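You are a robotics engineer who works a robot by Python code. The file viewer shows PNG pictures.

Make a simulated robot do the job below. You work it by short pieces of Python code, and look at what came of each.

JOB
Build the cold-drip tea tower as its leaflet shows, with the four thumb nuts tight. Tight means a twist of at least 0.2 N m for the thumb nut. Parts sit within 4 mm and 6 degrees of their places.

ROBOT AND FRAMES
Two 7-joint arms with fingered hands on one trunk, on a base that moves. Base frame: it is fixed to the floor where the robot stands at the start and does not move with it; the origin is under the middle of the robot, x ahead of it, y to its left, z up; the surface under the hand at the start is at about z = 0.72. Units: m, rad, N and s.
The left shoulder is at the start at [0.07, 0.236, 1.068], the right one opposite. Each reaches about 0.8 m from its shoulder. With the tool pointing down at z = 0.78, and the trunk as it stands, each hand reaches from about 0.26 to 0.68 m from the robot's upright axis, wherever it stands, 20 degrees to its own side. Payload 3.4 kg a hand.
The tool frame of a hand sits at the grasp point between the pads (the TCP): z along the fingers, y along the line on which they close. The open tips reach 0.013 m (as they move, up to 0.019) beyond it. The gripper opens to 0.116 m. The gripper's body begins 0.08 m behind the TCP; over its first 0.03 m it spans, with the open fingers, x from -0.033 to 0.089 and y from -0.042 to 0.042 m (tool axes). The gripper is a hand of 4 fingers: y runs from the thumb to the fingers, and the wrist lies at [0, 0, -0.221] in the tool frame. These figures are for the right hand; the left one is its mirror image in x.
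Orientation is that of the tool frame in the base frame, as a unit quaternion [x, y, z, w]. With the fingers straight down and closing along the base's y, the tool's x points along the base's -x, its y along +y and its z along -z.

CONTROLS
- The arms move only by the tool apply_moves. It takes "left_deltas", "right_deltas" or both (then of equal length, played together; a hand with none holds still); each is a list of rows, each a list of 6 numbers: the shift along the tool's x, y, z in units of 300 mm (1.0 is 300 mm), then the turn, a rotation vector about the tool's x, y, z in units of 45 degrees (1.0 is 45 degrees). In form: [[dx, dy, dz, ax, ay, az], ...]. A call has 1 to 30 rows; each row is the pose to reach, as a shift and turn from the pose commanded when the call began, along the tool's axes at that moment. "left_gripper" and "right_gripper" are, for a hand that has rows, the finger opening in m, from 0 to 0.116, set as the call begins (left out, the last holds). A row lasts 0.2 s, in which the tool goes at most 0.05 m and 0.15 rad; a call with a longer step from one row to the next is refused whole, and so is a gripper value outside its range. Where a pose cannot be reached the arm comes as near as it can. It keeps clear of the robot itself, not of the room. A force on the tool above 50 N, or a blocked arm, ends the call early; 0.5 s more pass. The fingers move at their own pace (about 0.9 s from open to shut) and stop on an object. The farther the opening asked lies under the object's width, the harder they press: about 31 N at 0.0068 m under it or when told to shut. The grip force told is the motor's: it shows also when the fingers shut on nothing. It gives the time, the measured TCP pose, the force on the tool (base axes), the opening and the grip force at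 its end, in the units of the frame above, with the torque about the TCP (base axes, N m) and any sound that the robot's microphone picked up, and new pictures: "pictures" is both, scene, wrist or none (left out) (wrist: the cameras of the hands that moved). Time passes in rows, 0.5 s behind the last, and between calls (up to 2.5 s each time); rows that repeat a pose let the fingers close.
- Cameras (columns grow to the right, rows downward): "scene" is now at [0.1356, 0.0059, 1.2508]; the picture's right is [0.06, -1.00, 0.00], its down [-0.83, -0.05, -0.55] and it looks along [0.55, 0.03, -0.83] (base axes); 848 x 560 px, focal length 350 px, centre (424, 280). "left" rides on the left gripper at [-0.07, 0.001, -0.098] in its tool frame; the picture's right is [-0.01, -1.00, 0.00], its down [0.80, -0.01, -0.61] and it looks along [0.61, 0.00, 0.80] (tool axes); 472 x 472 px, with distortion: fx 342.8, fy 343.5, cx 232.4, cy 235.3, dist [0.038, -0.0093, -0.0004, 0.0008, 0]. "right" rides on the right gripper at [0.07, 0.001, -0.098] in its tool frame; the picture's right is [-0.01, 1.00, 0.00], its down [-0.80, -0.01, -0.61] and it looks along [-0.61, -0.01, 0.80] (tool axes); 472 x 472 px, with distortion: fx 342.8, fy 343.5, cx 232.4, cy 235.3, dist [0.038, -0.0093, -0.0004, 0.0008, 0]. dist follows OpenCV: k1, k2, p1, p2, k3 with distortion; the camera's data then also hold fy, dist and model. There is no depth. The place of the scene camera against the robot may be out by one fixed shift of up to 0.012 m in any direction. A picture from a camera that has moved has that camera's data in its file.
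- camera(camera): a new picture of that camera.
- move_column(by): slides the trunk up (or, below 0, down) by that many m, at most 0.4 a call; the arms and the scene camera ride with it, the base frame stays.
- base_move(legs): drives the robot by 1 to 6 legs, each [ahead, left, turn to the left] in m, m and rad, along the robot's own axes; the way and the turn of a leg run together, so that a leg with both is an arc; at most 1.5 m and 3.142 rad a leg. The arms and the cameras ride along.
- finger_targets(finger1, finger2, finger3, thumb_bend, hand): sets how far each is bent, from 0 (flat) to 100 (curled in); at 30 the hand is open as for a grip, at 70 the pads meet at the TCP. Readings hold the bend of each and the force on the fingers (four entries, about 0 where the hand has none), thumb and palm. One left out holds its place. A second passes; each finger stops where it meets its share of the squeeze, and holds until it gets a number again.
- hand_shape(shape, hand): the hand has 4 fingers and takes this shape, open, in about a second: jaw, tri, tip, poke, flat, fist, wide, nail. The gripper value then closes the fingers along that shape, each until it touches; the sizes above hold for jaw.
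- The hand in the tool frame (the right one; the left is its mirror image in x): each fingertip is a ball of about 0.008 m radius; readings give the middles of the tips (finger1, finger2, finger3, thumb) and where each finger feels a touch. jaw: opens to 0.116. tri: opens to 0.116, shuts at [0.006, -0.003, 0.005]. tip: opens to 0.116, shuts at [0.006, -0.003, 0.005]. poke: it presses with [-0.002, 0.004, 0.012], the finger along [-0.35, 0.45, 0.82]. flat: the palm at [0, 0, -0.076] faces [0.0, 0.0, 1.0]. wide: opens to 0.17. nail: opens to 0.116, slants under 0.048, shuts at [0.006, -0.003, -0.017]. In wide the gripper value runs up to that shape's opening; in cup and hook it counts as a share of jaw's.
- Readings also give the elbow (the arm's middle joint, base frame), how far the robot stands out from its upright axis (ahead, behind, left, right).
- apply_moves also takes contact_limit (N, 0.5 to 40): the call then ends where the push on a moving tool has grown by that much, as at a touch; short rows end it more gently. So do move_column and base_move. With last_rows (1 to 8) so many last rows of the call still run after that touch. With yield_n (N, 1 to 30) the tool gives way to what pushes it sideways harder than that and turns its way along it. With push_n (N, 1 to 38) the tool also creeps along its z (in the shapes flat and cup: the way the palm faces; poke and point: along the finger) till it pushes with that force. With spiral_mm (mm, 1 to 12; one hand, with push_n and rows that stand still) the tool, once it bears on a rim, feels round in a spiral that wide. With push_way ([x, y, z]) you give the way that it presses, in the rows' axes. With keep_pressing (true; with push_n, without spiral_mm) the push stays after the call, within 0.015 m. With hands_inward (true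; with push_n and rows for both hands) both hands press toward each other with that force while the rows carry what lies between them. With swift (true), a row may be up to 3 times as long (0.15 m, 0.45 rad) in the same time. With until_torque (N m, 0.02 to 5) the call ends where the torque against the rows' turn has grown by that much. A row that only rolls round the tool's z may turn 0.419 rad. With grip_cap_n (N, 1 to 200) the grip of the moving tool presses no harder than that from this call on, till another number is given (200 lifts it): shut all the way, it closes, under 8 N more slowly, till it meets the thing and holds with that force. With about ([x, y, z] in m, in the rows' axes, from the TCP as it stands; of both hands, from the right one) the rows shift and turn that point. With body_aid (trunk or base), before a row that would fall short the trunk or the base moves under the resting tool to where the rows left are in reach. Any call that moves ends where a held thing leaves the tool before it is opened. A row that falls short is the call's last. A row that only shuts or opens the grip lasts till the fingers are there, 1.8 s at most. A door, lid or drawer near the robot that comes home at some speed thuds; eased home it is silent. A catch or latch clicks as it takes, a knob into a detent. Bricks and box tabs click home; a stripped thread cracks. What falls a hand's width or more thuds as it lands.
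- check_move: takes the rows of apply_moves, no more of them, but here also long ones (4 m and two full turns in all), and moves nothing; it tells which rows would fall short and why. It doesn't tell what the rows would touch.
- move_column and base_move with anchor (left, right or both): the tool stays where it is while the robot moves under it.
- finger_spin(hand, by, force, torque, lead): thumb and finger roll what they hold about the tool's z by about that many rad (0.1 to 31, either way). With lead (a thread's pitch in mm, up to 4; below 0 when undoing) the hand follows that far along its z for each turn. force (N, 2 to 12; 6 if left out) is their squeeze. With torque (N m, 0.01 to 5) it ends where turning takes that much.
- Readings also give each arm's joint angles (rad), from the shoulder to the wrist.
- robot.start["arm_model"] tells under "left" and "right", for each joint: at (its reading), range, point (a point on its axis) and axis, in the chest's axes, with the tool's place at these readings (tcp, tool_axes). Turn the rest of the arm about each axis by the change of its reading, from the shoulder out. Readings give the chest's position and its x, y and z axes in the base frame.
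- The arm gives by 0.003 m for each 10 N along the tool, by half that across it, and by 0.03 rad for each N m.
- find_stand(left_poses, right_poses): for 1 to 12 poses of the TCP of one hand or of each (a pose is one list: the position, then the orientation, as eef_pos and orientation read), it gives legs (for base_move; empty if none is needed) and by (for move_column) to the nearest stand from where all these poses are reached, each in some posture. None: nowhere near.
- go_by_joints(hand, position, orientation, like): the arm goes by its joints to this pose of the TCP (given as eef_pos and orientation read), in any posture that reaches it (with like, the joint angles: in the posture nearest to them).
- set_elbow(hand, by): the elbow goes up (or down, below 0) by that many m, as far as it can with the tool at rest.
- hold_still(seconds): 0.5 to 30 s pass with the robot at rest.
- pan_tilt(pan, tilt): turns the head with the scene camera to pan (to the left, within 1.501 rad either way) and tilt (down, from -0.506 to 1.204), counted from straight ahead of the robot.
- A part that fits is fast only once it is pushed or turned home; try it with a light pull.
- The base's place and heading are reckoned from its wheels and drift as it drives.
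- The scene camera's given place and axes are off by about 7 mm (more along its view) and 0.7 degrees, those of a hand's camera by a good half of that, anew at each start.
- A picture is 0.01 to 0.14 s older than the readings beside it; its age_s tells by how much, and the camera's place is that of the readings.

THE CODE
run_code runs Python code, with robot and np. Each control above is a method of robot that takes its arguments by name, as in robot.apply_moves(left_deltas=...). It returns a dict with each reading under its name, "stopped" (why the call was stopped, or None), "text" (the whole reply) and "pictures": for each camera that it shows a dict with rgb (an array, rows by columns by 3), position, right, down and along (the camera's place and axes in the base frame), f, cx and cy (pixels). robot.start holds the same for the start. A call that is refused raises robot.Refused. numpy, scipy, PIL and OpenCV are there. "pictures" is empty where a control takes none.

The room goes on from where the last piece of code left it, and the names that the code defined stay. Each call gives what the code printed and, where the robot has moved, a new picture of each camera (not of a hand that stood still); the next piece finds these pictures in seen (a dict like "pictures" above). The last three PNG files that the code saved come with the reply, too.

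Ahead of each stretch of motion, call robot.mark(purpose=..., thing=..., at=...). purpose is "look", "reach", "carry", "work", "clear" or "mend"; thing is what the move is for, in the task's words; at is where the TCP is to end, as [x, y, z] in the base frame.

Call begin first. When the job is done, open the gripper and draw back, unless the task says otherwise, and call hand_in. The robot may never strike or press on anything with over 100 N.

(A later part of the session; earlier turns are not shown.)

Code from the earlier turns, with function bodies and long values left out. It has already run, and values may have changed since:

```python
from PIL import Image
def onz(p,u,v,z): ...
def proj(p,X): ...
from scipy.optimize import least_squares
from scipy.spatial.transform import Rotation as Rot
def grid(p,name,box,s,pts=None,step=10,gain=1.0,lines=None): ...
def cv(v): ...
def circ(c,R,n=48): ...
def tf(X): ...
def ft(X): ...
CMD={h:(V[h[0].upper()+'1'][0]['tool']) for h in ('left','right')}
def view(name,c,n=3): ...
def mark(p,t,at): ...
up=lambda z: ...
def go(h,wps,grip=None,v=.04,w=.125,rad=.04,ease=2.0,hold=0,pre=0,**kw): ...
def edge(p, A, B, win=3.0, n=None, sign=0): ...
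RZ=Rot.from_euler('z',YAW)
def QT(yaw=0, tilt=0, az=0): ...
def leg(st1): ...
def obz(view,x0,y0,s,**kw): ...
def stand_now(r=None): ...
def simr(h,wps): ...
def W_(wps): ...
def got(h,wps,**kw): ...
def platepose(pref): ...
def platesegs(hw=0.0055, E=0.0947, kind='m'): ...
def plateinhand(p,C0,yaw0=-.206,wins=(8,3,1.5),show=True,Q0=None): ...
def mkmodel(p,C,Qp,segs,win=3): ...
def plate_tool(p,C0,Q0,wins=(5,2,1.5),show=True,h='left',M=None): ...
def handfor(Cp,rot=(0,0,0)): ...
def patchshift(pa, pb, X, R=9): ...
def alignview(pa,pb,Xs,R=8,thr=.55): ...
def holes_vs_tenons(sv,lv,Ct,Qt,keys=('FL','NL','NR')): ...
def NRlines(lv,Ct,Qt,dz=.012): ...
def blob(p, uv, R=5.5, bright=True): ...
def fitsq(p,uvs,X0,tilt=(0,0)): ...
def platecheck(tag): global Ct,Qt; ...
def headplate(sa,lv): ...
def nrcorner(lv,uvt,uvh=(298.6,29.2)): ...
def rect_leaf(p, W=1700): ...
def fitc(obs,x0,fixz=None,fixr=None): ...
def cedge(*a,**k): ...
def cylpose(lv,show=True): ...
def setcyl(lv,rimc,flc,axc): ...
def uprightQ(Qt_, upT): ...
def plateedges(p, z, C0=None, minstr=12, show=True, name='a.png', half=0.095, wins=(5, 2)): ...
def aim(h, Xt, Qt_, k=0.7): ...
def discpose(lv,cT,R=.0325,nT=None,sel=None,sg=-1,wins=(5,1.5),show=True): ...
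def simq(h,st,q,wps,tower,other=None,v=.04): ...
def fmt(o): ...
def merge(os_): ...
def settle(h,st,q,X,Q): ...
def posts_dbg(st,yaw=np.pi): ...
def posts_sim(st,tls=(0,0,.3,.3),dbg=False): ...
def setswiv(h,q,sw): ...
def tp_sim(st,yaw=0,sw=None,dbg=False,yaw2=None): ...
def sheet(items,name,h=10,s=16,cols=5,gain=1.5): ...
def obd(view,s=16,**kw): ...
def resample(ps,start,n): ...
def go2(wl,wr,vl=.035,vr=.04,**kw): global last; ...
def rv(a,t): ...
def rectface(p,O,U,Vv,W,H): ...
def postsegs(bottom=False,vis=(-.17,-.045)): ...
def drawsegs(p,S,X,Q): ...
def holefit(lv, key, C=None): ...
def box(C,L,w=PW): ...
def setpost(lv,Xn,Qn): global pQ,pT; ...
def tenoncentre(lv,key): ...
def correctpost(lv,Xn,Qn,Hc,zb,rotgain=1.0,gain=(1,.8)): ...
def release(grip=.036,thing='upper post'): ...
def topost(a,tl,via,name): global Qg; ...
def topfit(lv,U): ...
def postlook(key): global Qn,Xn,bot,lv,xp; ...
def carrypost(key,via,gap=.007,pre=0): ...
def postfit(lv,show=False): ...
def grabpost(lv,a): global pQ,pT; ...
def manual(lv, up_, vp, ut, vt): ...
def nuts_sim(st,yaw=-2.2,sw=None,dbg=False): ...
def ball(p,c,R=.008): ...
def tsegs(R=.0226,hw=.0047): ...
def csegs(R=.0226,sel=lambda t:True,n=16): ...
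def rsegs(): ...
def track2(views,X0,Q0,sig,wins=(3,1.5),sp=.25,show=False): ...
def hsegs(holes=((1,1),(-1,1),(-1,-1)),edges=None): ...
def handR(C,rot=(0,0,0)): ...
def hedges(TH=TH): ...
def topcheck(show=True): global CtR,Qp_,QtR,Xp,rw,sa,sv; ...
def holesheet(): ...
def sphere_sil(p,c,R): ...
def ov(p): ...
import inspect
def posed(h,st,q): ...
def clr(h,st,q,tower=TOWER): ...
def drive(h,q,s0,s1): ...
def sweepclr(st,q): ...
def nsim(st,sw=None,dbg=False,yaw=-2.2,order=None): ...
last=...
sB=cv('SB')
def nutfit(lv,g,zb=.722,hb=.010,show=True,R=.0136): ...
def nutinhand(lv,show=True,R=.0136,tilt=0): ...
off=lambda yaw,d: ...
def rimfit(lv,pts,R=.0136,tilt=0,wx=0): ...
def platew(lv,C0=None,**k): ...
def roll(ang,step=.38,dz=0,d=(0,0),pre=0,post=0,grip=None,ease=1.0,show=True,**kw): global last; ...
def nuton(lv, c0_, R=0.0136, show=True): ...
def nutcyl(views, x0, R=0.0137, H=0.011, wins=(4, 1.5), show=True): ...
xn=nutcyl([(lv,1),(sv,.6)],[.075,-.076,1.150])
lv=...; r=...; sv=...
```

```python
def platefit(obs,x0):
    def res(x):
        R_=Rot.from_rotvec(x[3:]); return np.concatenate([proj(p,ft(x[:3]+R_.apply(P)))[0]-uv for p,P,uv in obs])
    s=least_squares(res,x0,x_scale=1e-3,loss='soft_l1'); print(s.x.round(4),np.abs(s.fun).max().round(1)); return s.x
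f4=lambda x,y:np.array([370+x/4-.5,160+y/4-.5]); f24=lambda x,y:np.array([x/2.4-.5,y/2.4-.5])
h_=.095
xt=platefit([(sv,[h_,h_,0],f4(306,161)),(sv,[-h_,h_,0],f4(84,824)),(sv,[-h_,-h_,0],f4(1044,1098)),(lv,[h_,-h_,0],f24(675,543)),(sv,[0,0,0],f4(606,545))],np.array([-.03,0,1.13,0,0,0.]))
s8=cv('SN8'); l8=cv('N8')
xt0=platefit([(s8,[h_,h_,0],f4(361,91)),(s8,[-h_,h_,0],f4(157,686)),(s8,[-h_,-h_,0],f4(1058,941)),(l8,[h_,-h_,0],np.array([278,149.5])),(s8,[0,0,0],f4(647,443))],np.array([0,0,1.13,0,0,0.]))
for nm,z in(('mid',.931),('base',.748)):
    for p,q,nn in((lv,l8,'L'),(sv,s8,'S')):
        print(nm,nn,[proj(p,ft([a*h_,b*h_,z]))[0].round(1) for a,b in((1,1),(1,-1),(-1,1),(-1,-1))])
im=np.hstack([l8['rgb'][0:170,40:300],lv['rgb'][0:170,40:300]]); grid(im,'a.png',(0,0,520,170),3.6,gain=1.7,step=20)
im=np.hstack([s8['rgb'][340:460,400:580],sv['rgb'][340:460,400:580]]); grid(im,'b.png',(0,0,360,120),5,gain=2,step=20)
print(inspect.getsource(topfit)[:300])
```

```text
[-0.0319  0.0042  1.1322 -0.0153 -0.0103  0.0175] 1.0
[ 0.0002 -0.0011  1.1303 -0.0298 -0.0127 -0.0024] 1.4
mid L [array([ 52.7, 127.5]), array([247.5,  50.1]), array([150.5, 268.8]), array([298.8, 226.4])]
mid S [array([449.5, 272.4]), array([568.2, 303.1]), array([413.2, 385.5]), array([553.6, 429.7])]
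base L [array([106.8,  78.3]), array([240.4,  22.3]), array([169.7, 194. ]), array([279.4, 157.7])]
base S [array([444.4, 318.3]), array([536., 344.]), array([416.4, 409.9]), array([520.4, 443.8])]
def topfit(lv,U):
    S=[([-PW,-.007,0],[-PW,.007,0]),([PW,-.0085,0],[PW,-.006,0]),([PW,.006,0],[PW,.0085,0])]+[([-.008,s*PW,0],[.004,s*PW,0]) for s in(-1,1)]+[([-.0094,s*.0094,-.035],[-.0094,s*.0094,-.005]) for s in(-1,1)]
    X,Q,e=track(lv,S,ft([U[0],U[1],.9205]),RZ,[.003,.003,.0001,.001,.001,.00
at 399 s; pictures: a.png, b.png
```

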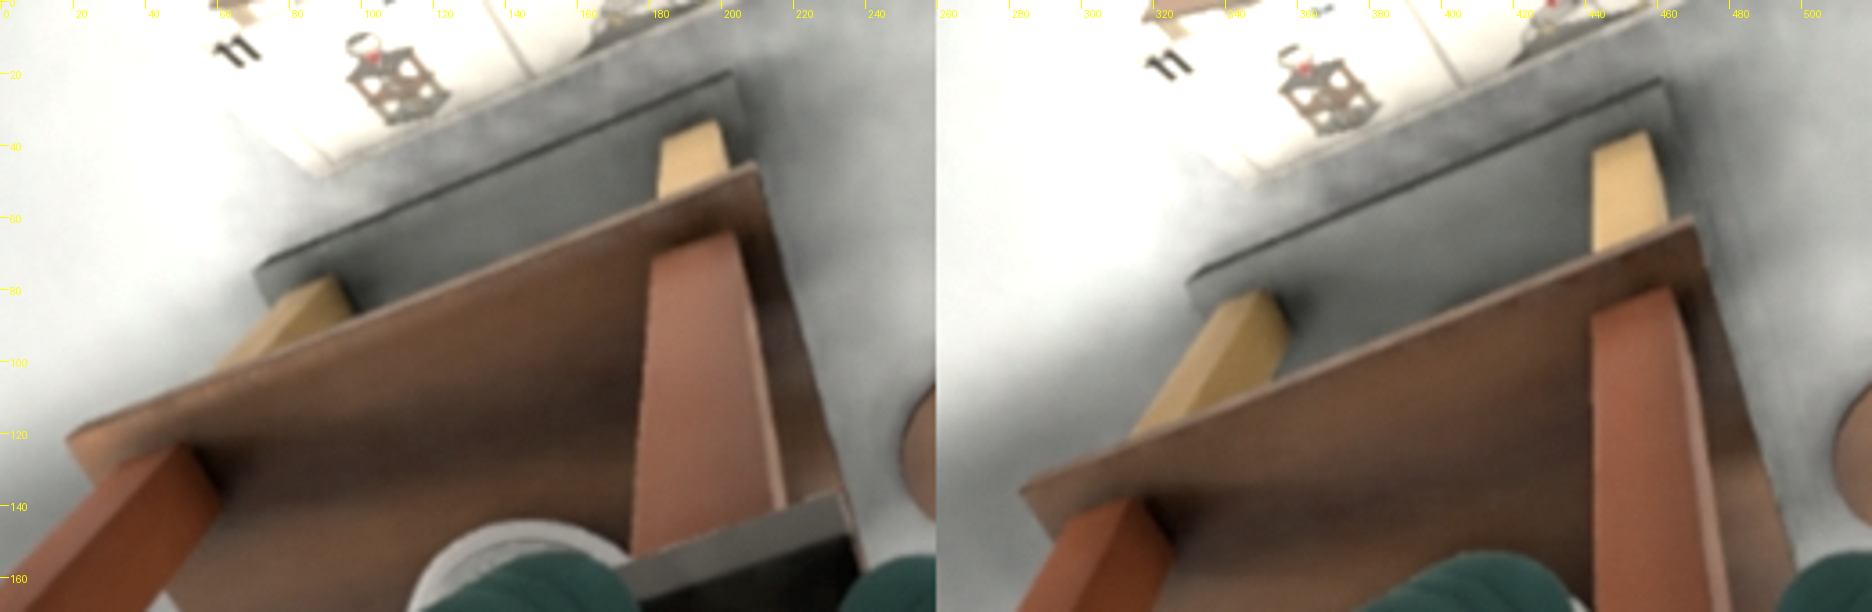

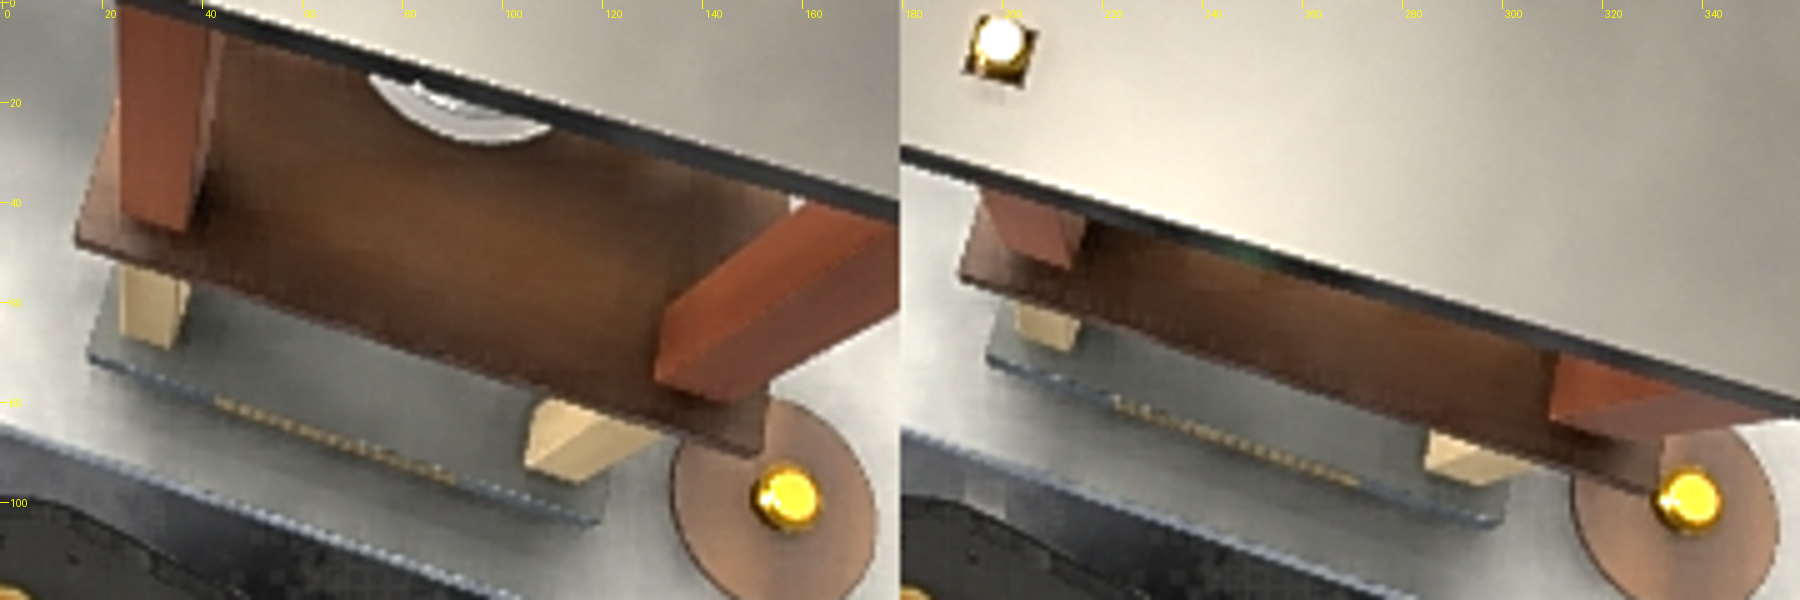

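```python
mark('mend','top plate',ft([.112,-.082,1.146]))
X,Q=CMD['left']; print(tf(X))
r=go('left',[(X+RZ.apply([.018,-.003,.0005]),Q)],v=.0016,ease=1.5,blend=0)
sv=view('SN10','scene'); lv=view('N10','left')
print(plateedges(sv,1.131,[-.016,.002,.012],show=False,wins=(10,5,2)))
```

```text
[ 0.0753 -0.0764  1.1446]
left t 402.3 tab [ 0.0928 -0.0786  1.147 ] lean [-0.002  0.004] yaw -0.346 F [1.5, -0.6, 7.4] T [0.01, 0.13, 0.03] gap 0.0188 ff [0.1, 3.5, 4.1, 0.0, 0.0, 0.0]
   q [1.998, 0.11, -1.688, 1.407, 2.0, -1.58, 2.648] elbow(tab) [0.022 0.217 1.352] chest [0.0503, 0.0792, 1.2439]
   | left_touch: [-, [0.0225, 0.0179, 0.0135], [0.0207, -0.0198, 0.0129], -]
plate [-0.0151  0.0041  0.0023 -0.    ] good per side [13, 13, 14, 2] of 55
[-0.0151  0.0041  0.0023 -0.    ]
at 402 s; pictures: scene, left
```

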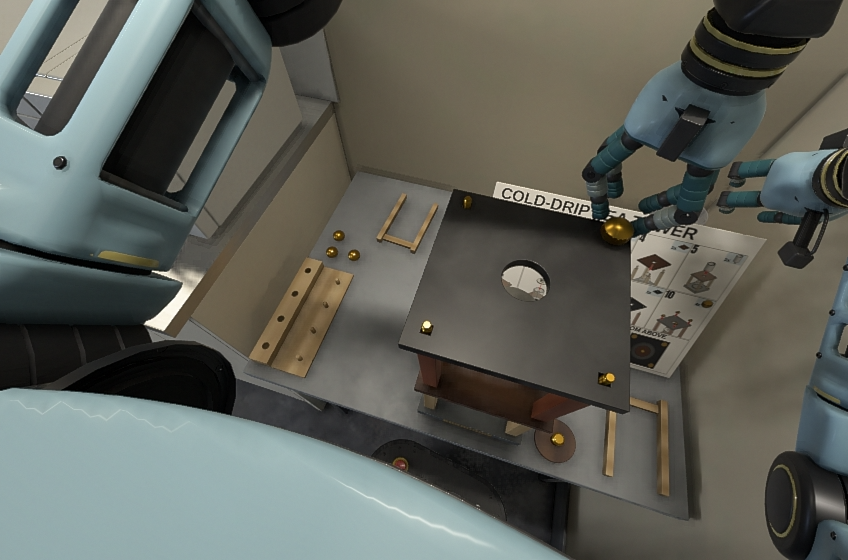

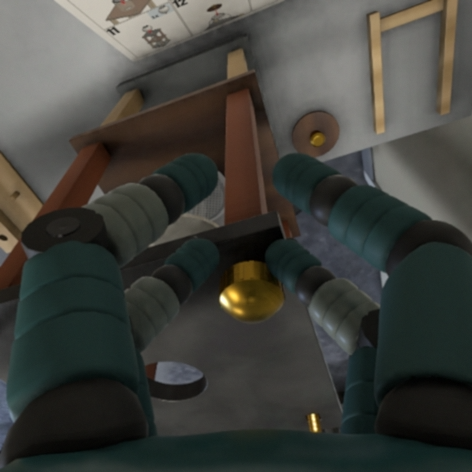

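```python
X,Q=CMD['left']
r=go('left',[(X+RZ.apply([.0145,-.0045,.0003]),Q)],v=.0016,ease=1.5,blend=0,hold=2)
print(last.get('left_mean force'),last['left_fingertips'])
sv=view('SN11','scene'); lv=view('N11','left')
print(plateedges(sv,1.130,[-.002,.0,.004],show=False,wins=(10,5,2)))
```

```text
left t 405.3 tab [ 0.1071 -0.0841  1.1464] lean [0.    0.004] yaw -0.348 F [0.0, -0.3, 3.0] T [0.01, 0.06, 0.02] gap 0.0185 ff [0.0, 0.3, 3.1, 0.0, 0.1, 0.1]
   q [1.991, 0.079, -1.709, 1.332, 1.998, -1.578, 2.595] elbow(tab) [0.019 0.209 1.355] chest [0.0495, 0.0784, 1.246]
   | left_touch: [-, -, [0.0206, -0.018, 0.0121], -]
[0.07, 0.13, 3.39] [[-0.0192, 0.0167, 0.005], [0.019, 0.0169, 0.0056], [0.0191, -0.0187, 0.0045], [-0.0194, -0.0176, 0.0041]]
plate [-0.0004  0.      0.0028 -0.    ] good per side [12, 14, 14, 7] of 55
[-0.0004  0.      0.0028 -0.    ]
at 405 s; pictures: scene, left
```

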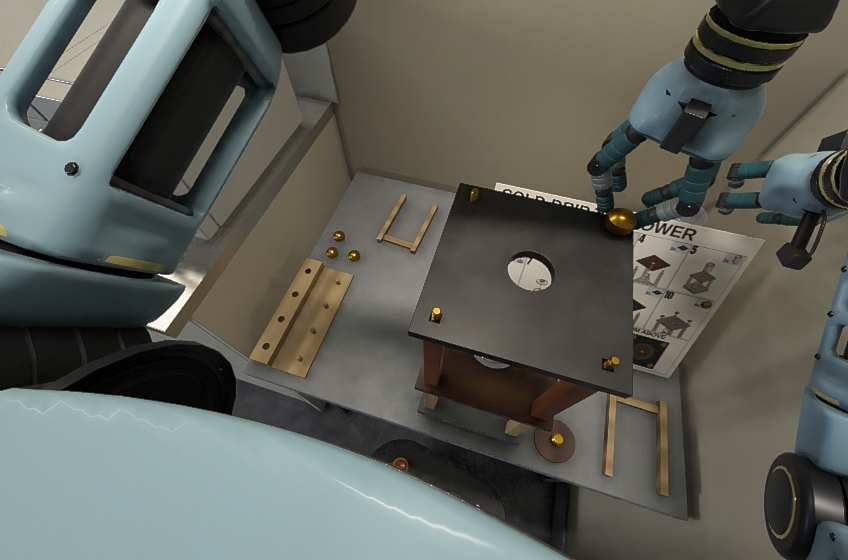

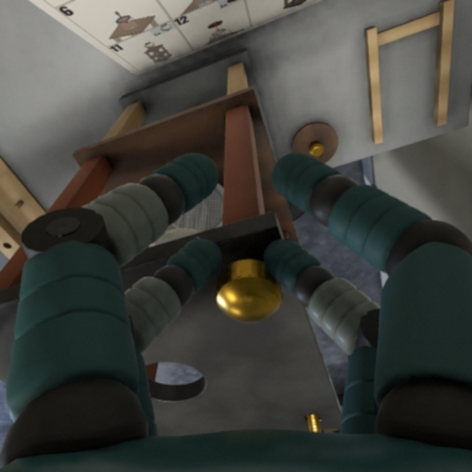

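```python
X,Q=CMD['left']
r=go('left',[(X+RZ.apply([.001,-.001,.006]),Q),(X+RZ.apply([.002,-.001,.030]),Q)],v=.004,ease=1.5,rad=.002)
sv=view('SN12','scene'); lv=view('N12','left')
print(plateedges(sv,1.130,[-.0004,.0,.004],show=False)); print(plateedges(lv,1.130,[-.0004,.0,.004],show=False,minstr=6))
im=np.hstack([sB['rgb'][165:470,395:665],sv['rgb'][165:470,395:665]]); grid(im,'a.png',(0,0,540,305),3.5,gain=1.6,step=20)
grid(lv,'b.png',(0,0,472,472),2.4,gain=1.7,step=20)
```

```text
left t 408.0 tab [ 0.1093 -0.0869  1.1756] lean [0.002 0.004] yaw -0.354 F [0.2, 0.6, 0.0] T [-0.01, 0.02, 0.0] gap 0.0188 ff [0.0, 0.0, 0.1, 0.0, 0.0, 0.1]
   q [2.023, 0.058, -1.67, 1.26, 2.018, -1.642, 2.564] elbow(tab) [0.014 0.203 1.363] chest [0.0499, 0.0782, 1.246]
plate [-0.0004 -0.0002  0.0017 -0.    ] good per side [13, 14, 14, 2] of 55
[-0.0004 -0.0002  0.0017 -0.    ]
plate [-0.0047  0.0003  0.0049  0.0008] good per side [1, 0, 7, 6] of 26
[-0.0047  0.0003  0.0049  0.0008]
at 408 s; pictures: scene, left, a.png, b.png
```

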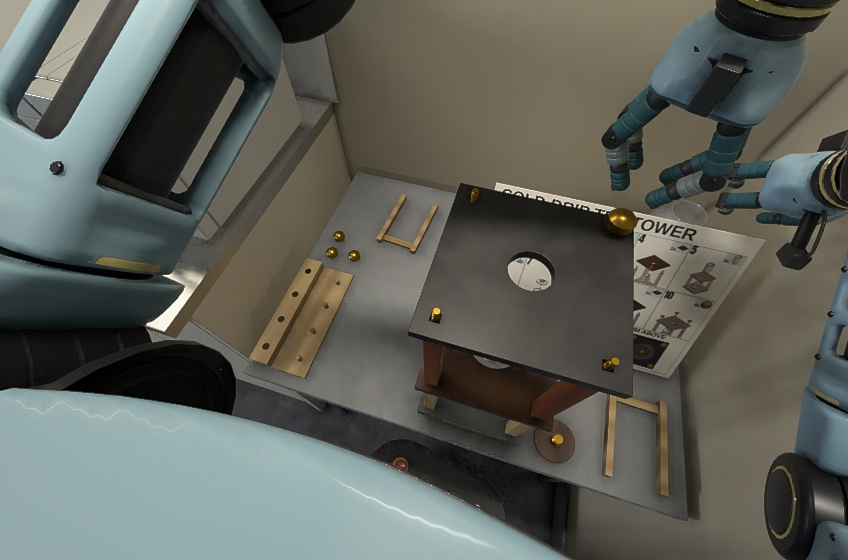

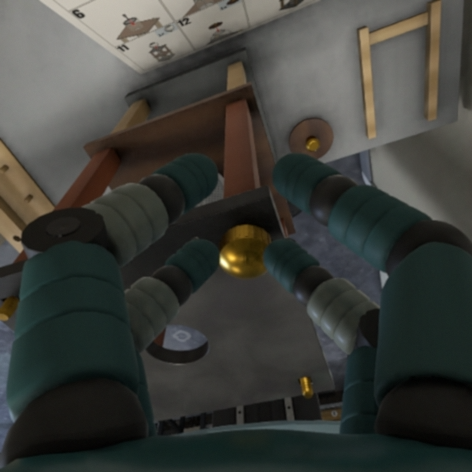

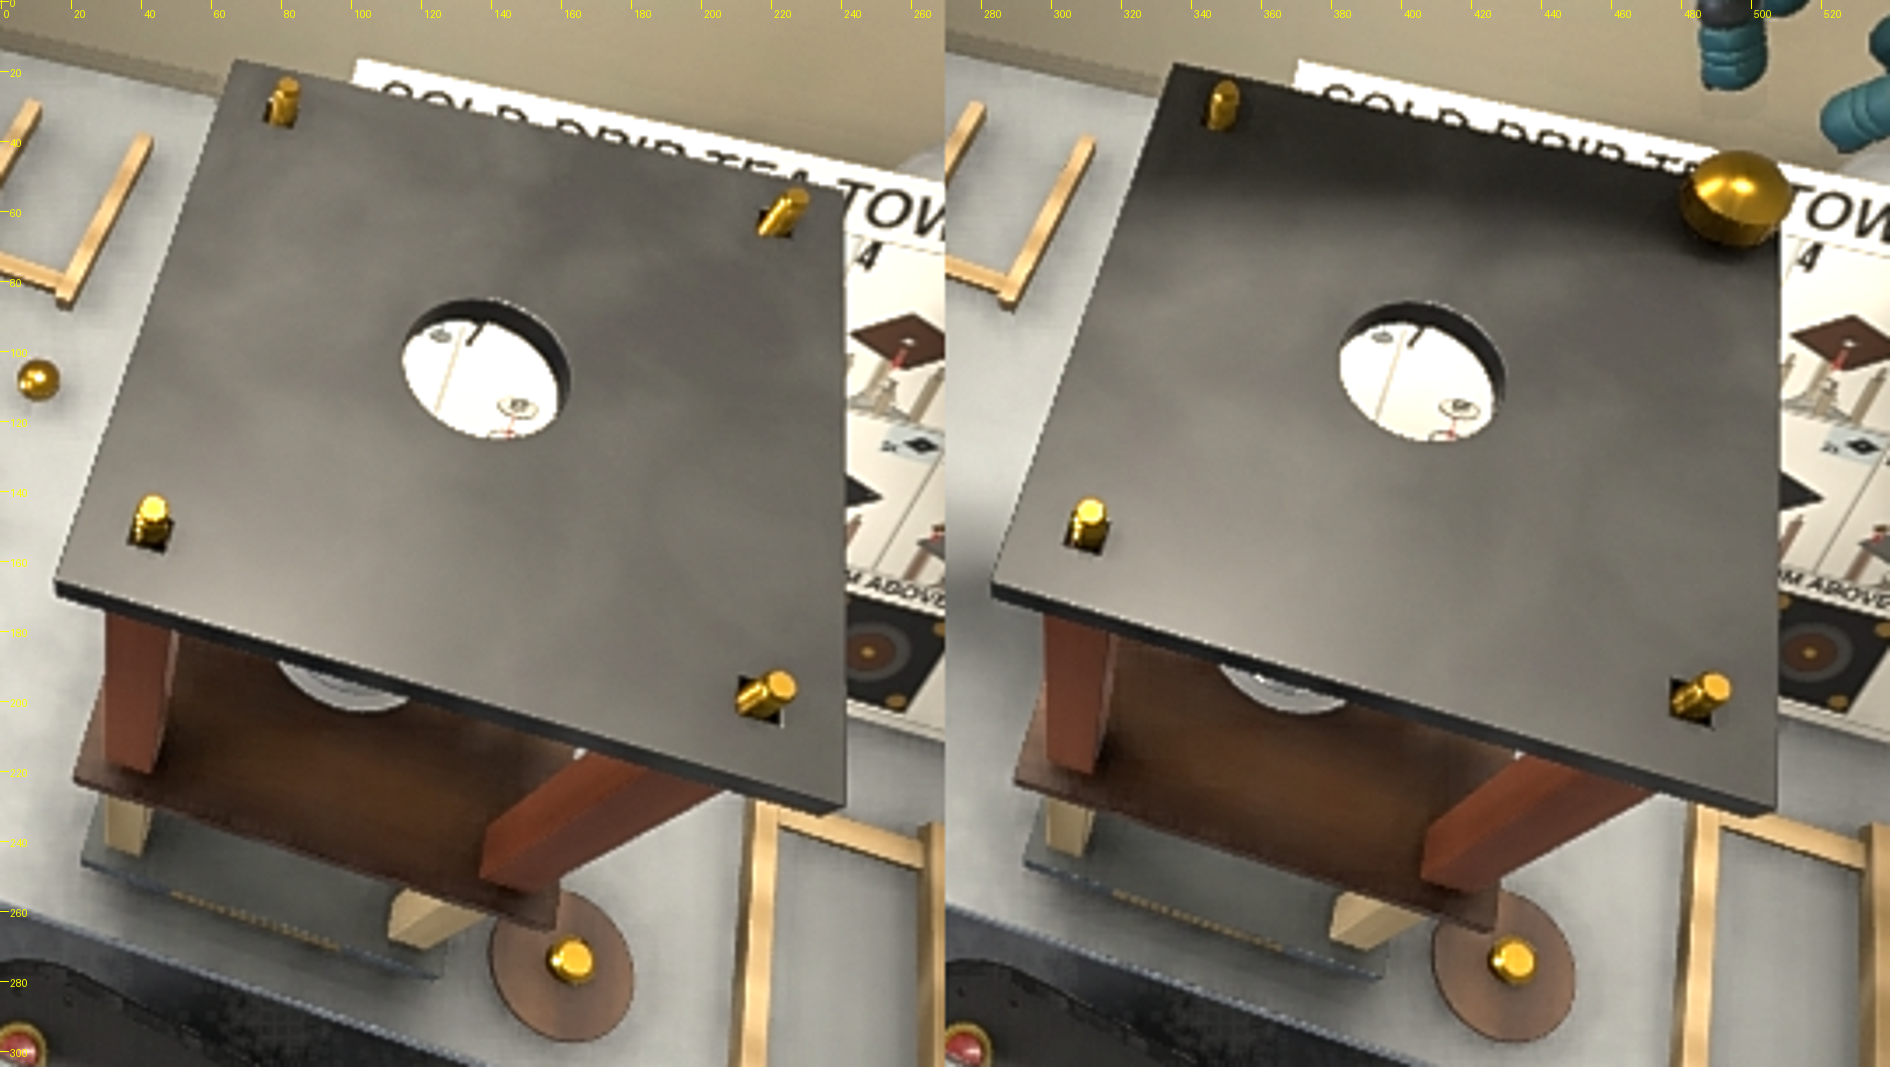

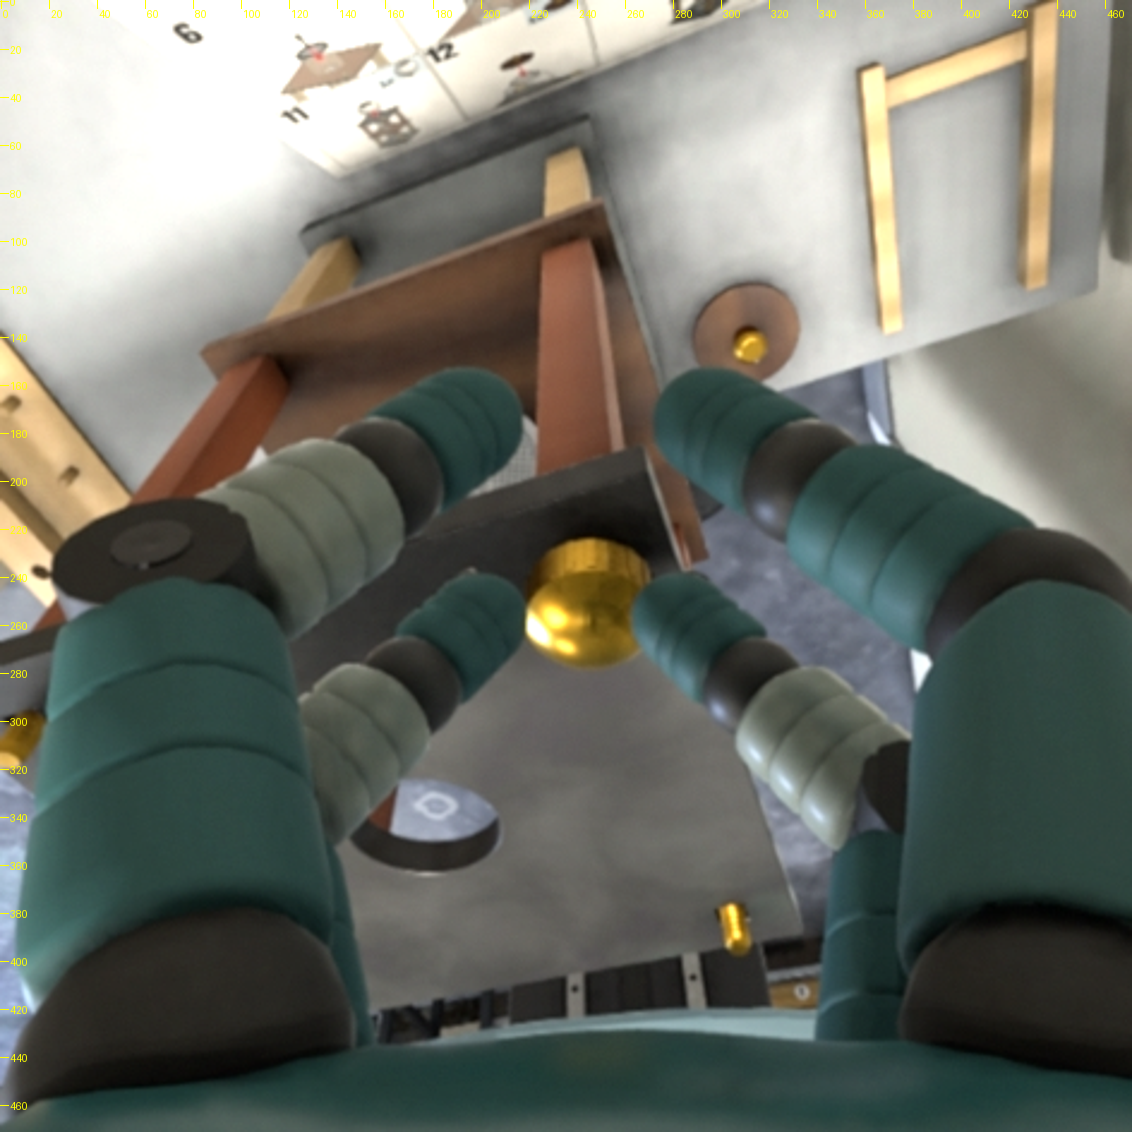

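```python
def plate6(p,x0,wins=(5,2),minstr=5,show=False,fixtilt=True):
    x=np.array(x0,float); H,W=p['rgb'].shape[:2]
    for w in wins:
        obs=[]
        for k in range(4):
            R_=Rot.from_euler('z',k*np.pi/2+x[3])
            for s in np.arange(-.09,.085,.008):
                A,B=[ft(R_.apply([.095,s+d,0])+x[:3]) for d in(0,.007)]; a,b=proj(p,np.array([A,B]))
                if min(*a,*b)<6 or max(a[0],b[0])>W-7 or max(a[1],b[1])>H-7: continue
                with np.errstate(all='ignore'): e,m=edge(p,a,b,w)
                if np.isfinite(e).all() and m>minstr: obs.append((k,e))
        hs=cedge(p,ft(x[:3]),.0226,w,0,n=24)
        def res(x):
            r=[Rot.from_euler('z',-k*np.pi/2-x[3]).apply(tf(onz(p,*e,x[2]))-x[:3])[0]-.095 for k,e in obs]+[np.linalg.norm(tf(onz(p,*e,x[2]))-x[:3])-.0226 for e in hs]
            return np.array(r)*1e3
        s=least_squares(res,x,x_scale=1e-3,loss='cauchy',f_scale=.2); x=s.x
    good=np.abs(s.fun)<.4
    print('plate6',x.round(4),[int(sum(g for g,o in zip(good,obs) if o[0]==k)) for k in range(4)],int(good[len(obs):].sum()))
    if show: grid(p,'a.png',(0,0,W,H),2.4,step=20,gain=1.6,pts=[e for g,e in zip(good,[o[1] for o in obs]+hs) if g])
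    return x
for nm in('SB','SN8','SN12','N4','N8','N11','N12'):
    for z in(1.130,1.134):
        print(nm,end=' '); plate6(cv(nm),[0,0,z,.003],show=(nm=='N12'))
```

```text
SB plate6 [-0.0007 -0.0006  1.1304  0.0041] [16, 22, 22, 13] 20
SB plate6 [-0.0007 -0.0005  1.1304  0.0041] [16, 22, 22, 13] 20
SN8 plate6 [-0.0002 -0.0006  1.1301  0.0059] [17, 22, 22, 14] 19
SN8 plate6 [-0.0002 -0.0006  1.1301  0.0059] [17, 22, 22, 14] 19
SN12 plate6 [-0.0005 -0.0003  1.1302  0.0026] [18, 21, 22, 18] 21
SN12 plate6 [-0.0005 -0.0003  1.1302  0.0026] [18, 21, 22, 18] 21
N4 plate6 [-0.0009 -0.0005  1.1309  0.0033] [11, 11, 5, 12] 11
N4 plate6 [-0.0009 -0.0006  1.1309  0.0034] [11, 11, 5, 12] 12
N8 plate6 [ 0.0043 -0.0014  1.1344  0.0087] [10, 0, 11, 9] 6
N8 plate6 [-0.0007 -0.0012  1.1319  0.0062] [4, 0, 13, 9] 8
N11 plate6 [-0.0015 -0.0001  1.1317  0.0015] [6, 1, 1, 11] 14
N11 plate6 [-0.0017 -0.0001  1.1316  0.0013] [6, 1, 0, 12] 15
N12 plate6 [-0.0003 -0.0009  1.1326  0.0031] [1, 0, 9, 13] 10
N12 plate6 [-0.0004 -0.0008  1.1325  0.0029] [1, 0, 9, 14] 12
at 408 s; pictures: a.png
```

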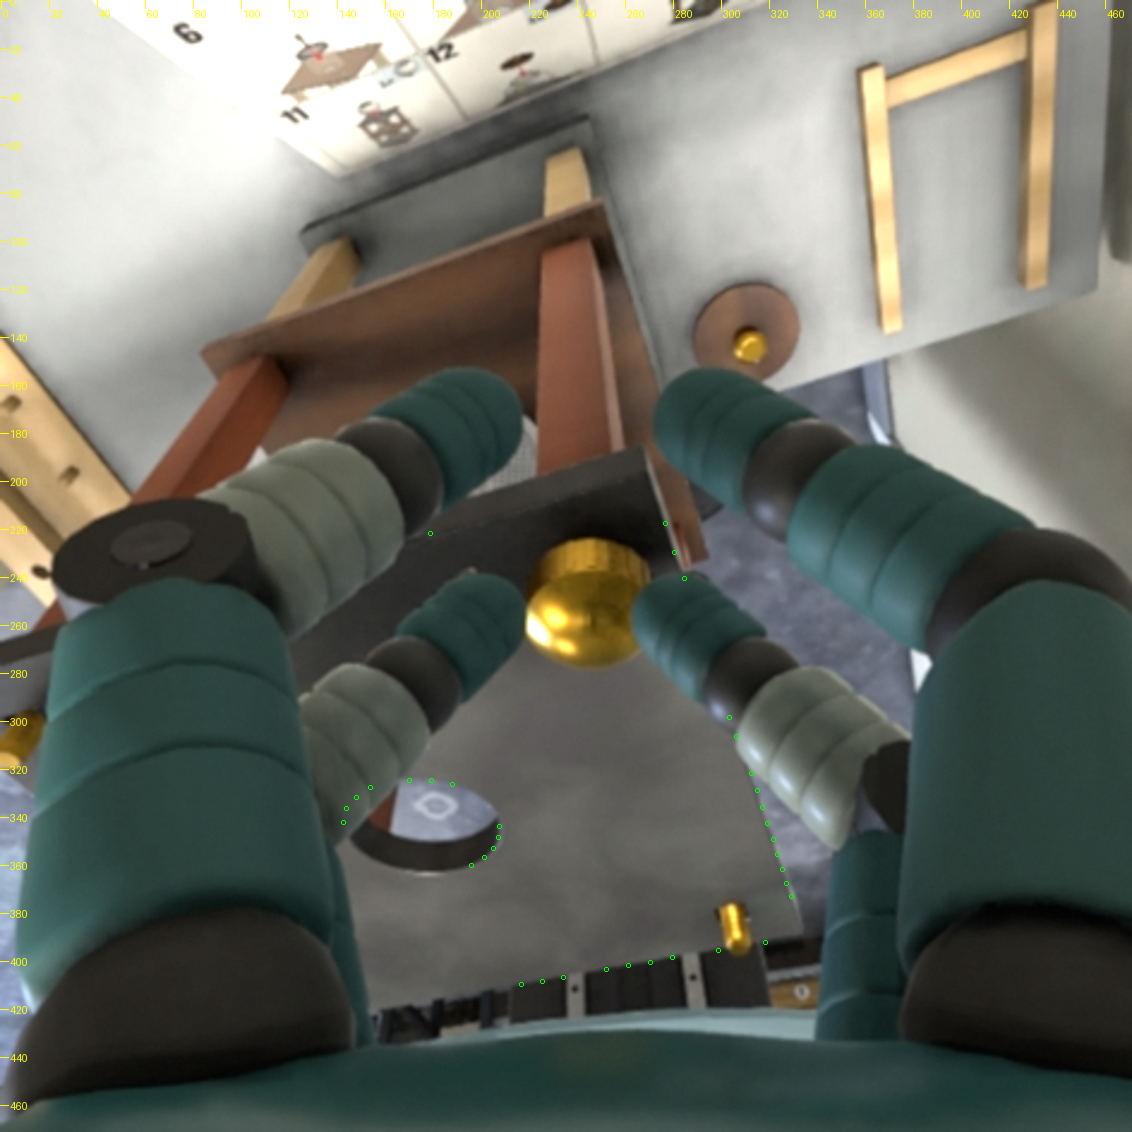

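```python
def nutshow(views,x,H=.011,R=.0136,zs=None,name='a.png'):
    ims=[]
    for p,h in views:
        u,v=proj(p,ft(x+up(-H/2)))[0]
        grid(p,'/tmp/q.png',(int(u)-h,int(v)-h,int(u)+h,int(v)+h),400/h,gain=1.8,step=5,lines=[proj(p,circ(ft(x+up(dz)),R)) for dz in(zs or (0,-H))]); ims.append(np.array(Image.open('/tmp/q.png'))[:800,:800])
    Image.fromarray(np.hstack(ims)).save(name)
nutshow([(lv,40),(sv,22)],np.array([.0745,-.0757,1.148]))
nutshow([(cv('SN9'),24),(cv('N9'),50)],np.array([.0444,-.0695,1.150]),name='b.png')
```

```text
at 408 s; pictures: a.png, q.png, b.png
```

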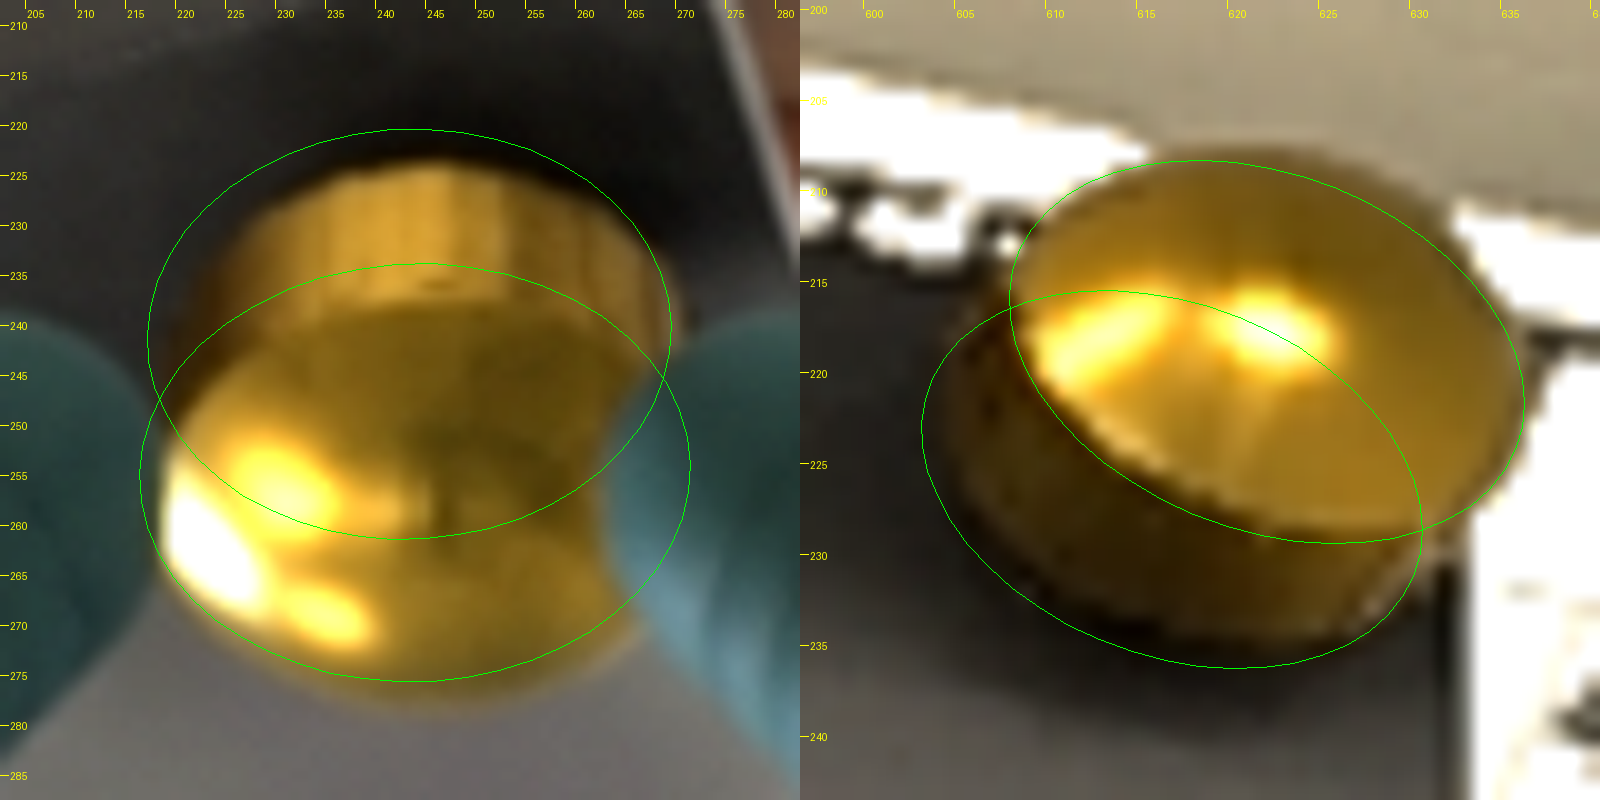

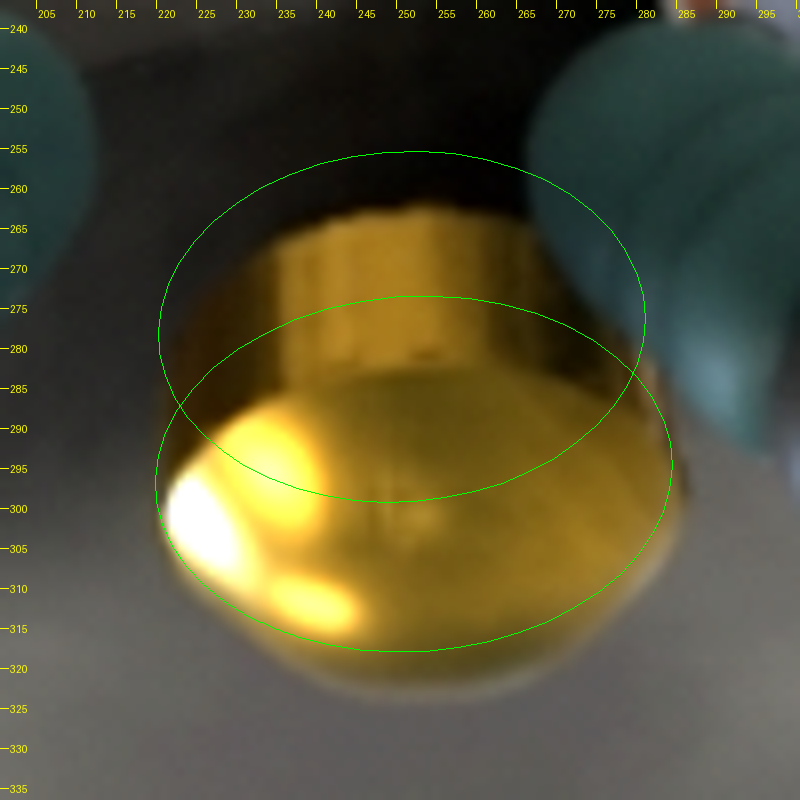

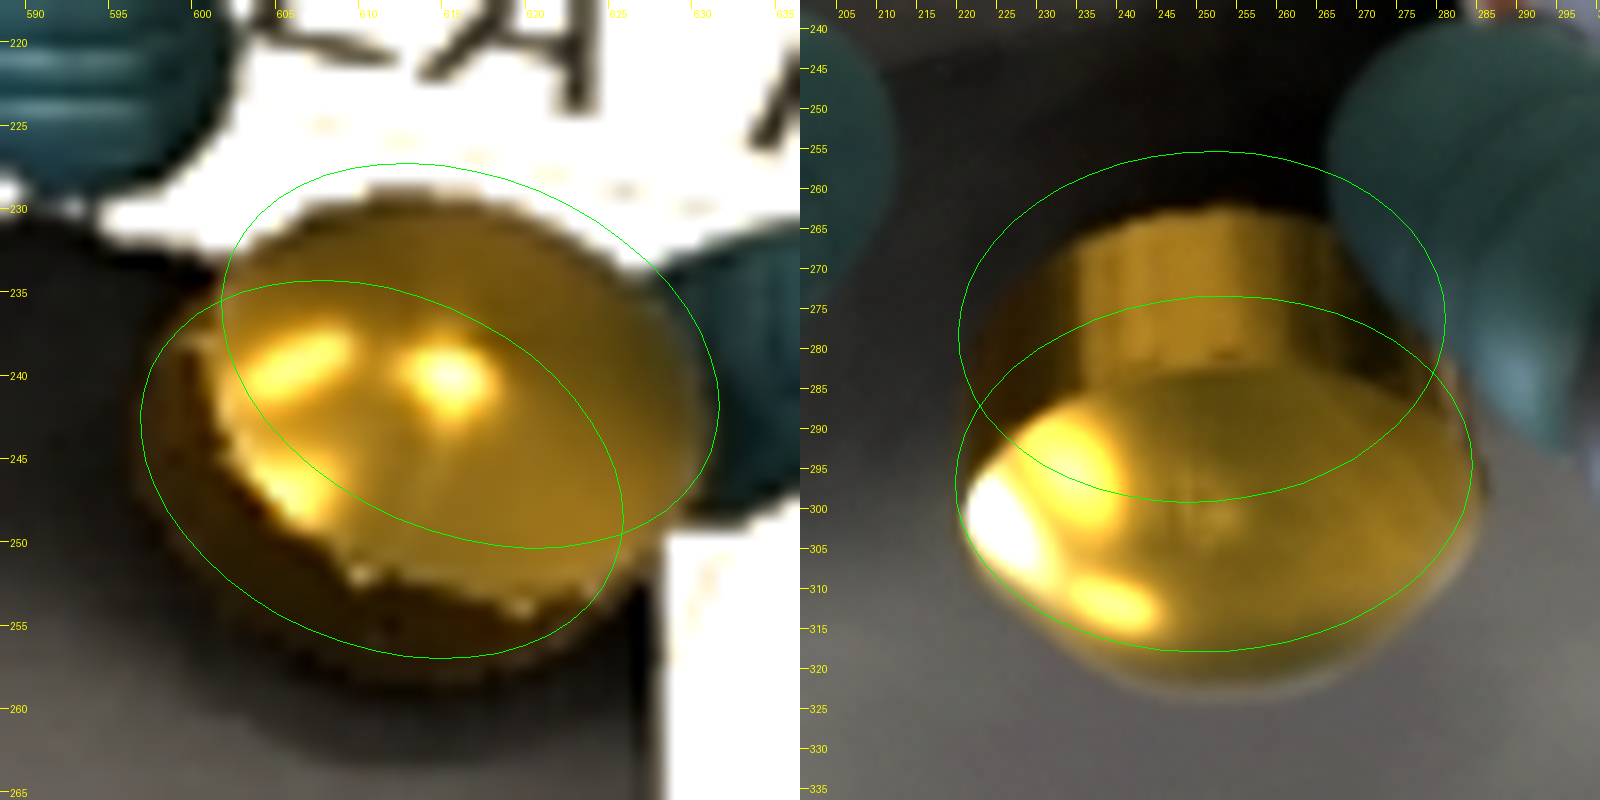

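```python
nT=np.array([.0746,-.0762,1.1505]); YS=-.10
mark('mend','thumb nut',ft(nT))
r=go('left',[aim('left',nT+up(.024),QT(YS)),aim('left',nT,QT(YS))],v=.012,ease=1.5,rad=.006,grip=.024)
lv=view('N13','left'); sv=view('SN13','scene')
nutshow([(lv,60),(sv,24)],np.array([.0746,-.0762,1.1505])); print([l for l in last['text'].split('\n') if 'allow' in l])
```

```text
left t 409.7 tab [ 0.0751 -0.074   1.1508] lean [-0.002 -0.002] yaw -0.103 F [0.2, -0.6, 0.1] T [0.0, 0.01, 0.01] gap 0.0245 ff [0.0, 0.0, 0.1, 0.0, 0.0, 0.1]
   q [2.054, 0.138, -1.712, 1.496, 2.053, -1.539, 2.936] elbow(tab) [0.013 0.228 1.368] chest [0.0491, 0.0778, 1.2444]
["left joints allow a turn about the tool's z of: [5.934, -0.524]"]
at 410 s; pictures: scene, left, q.png, a.png
```

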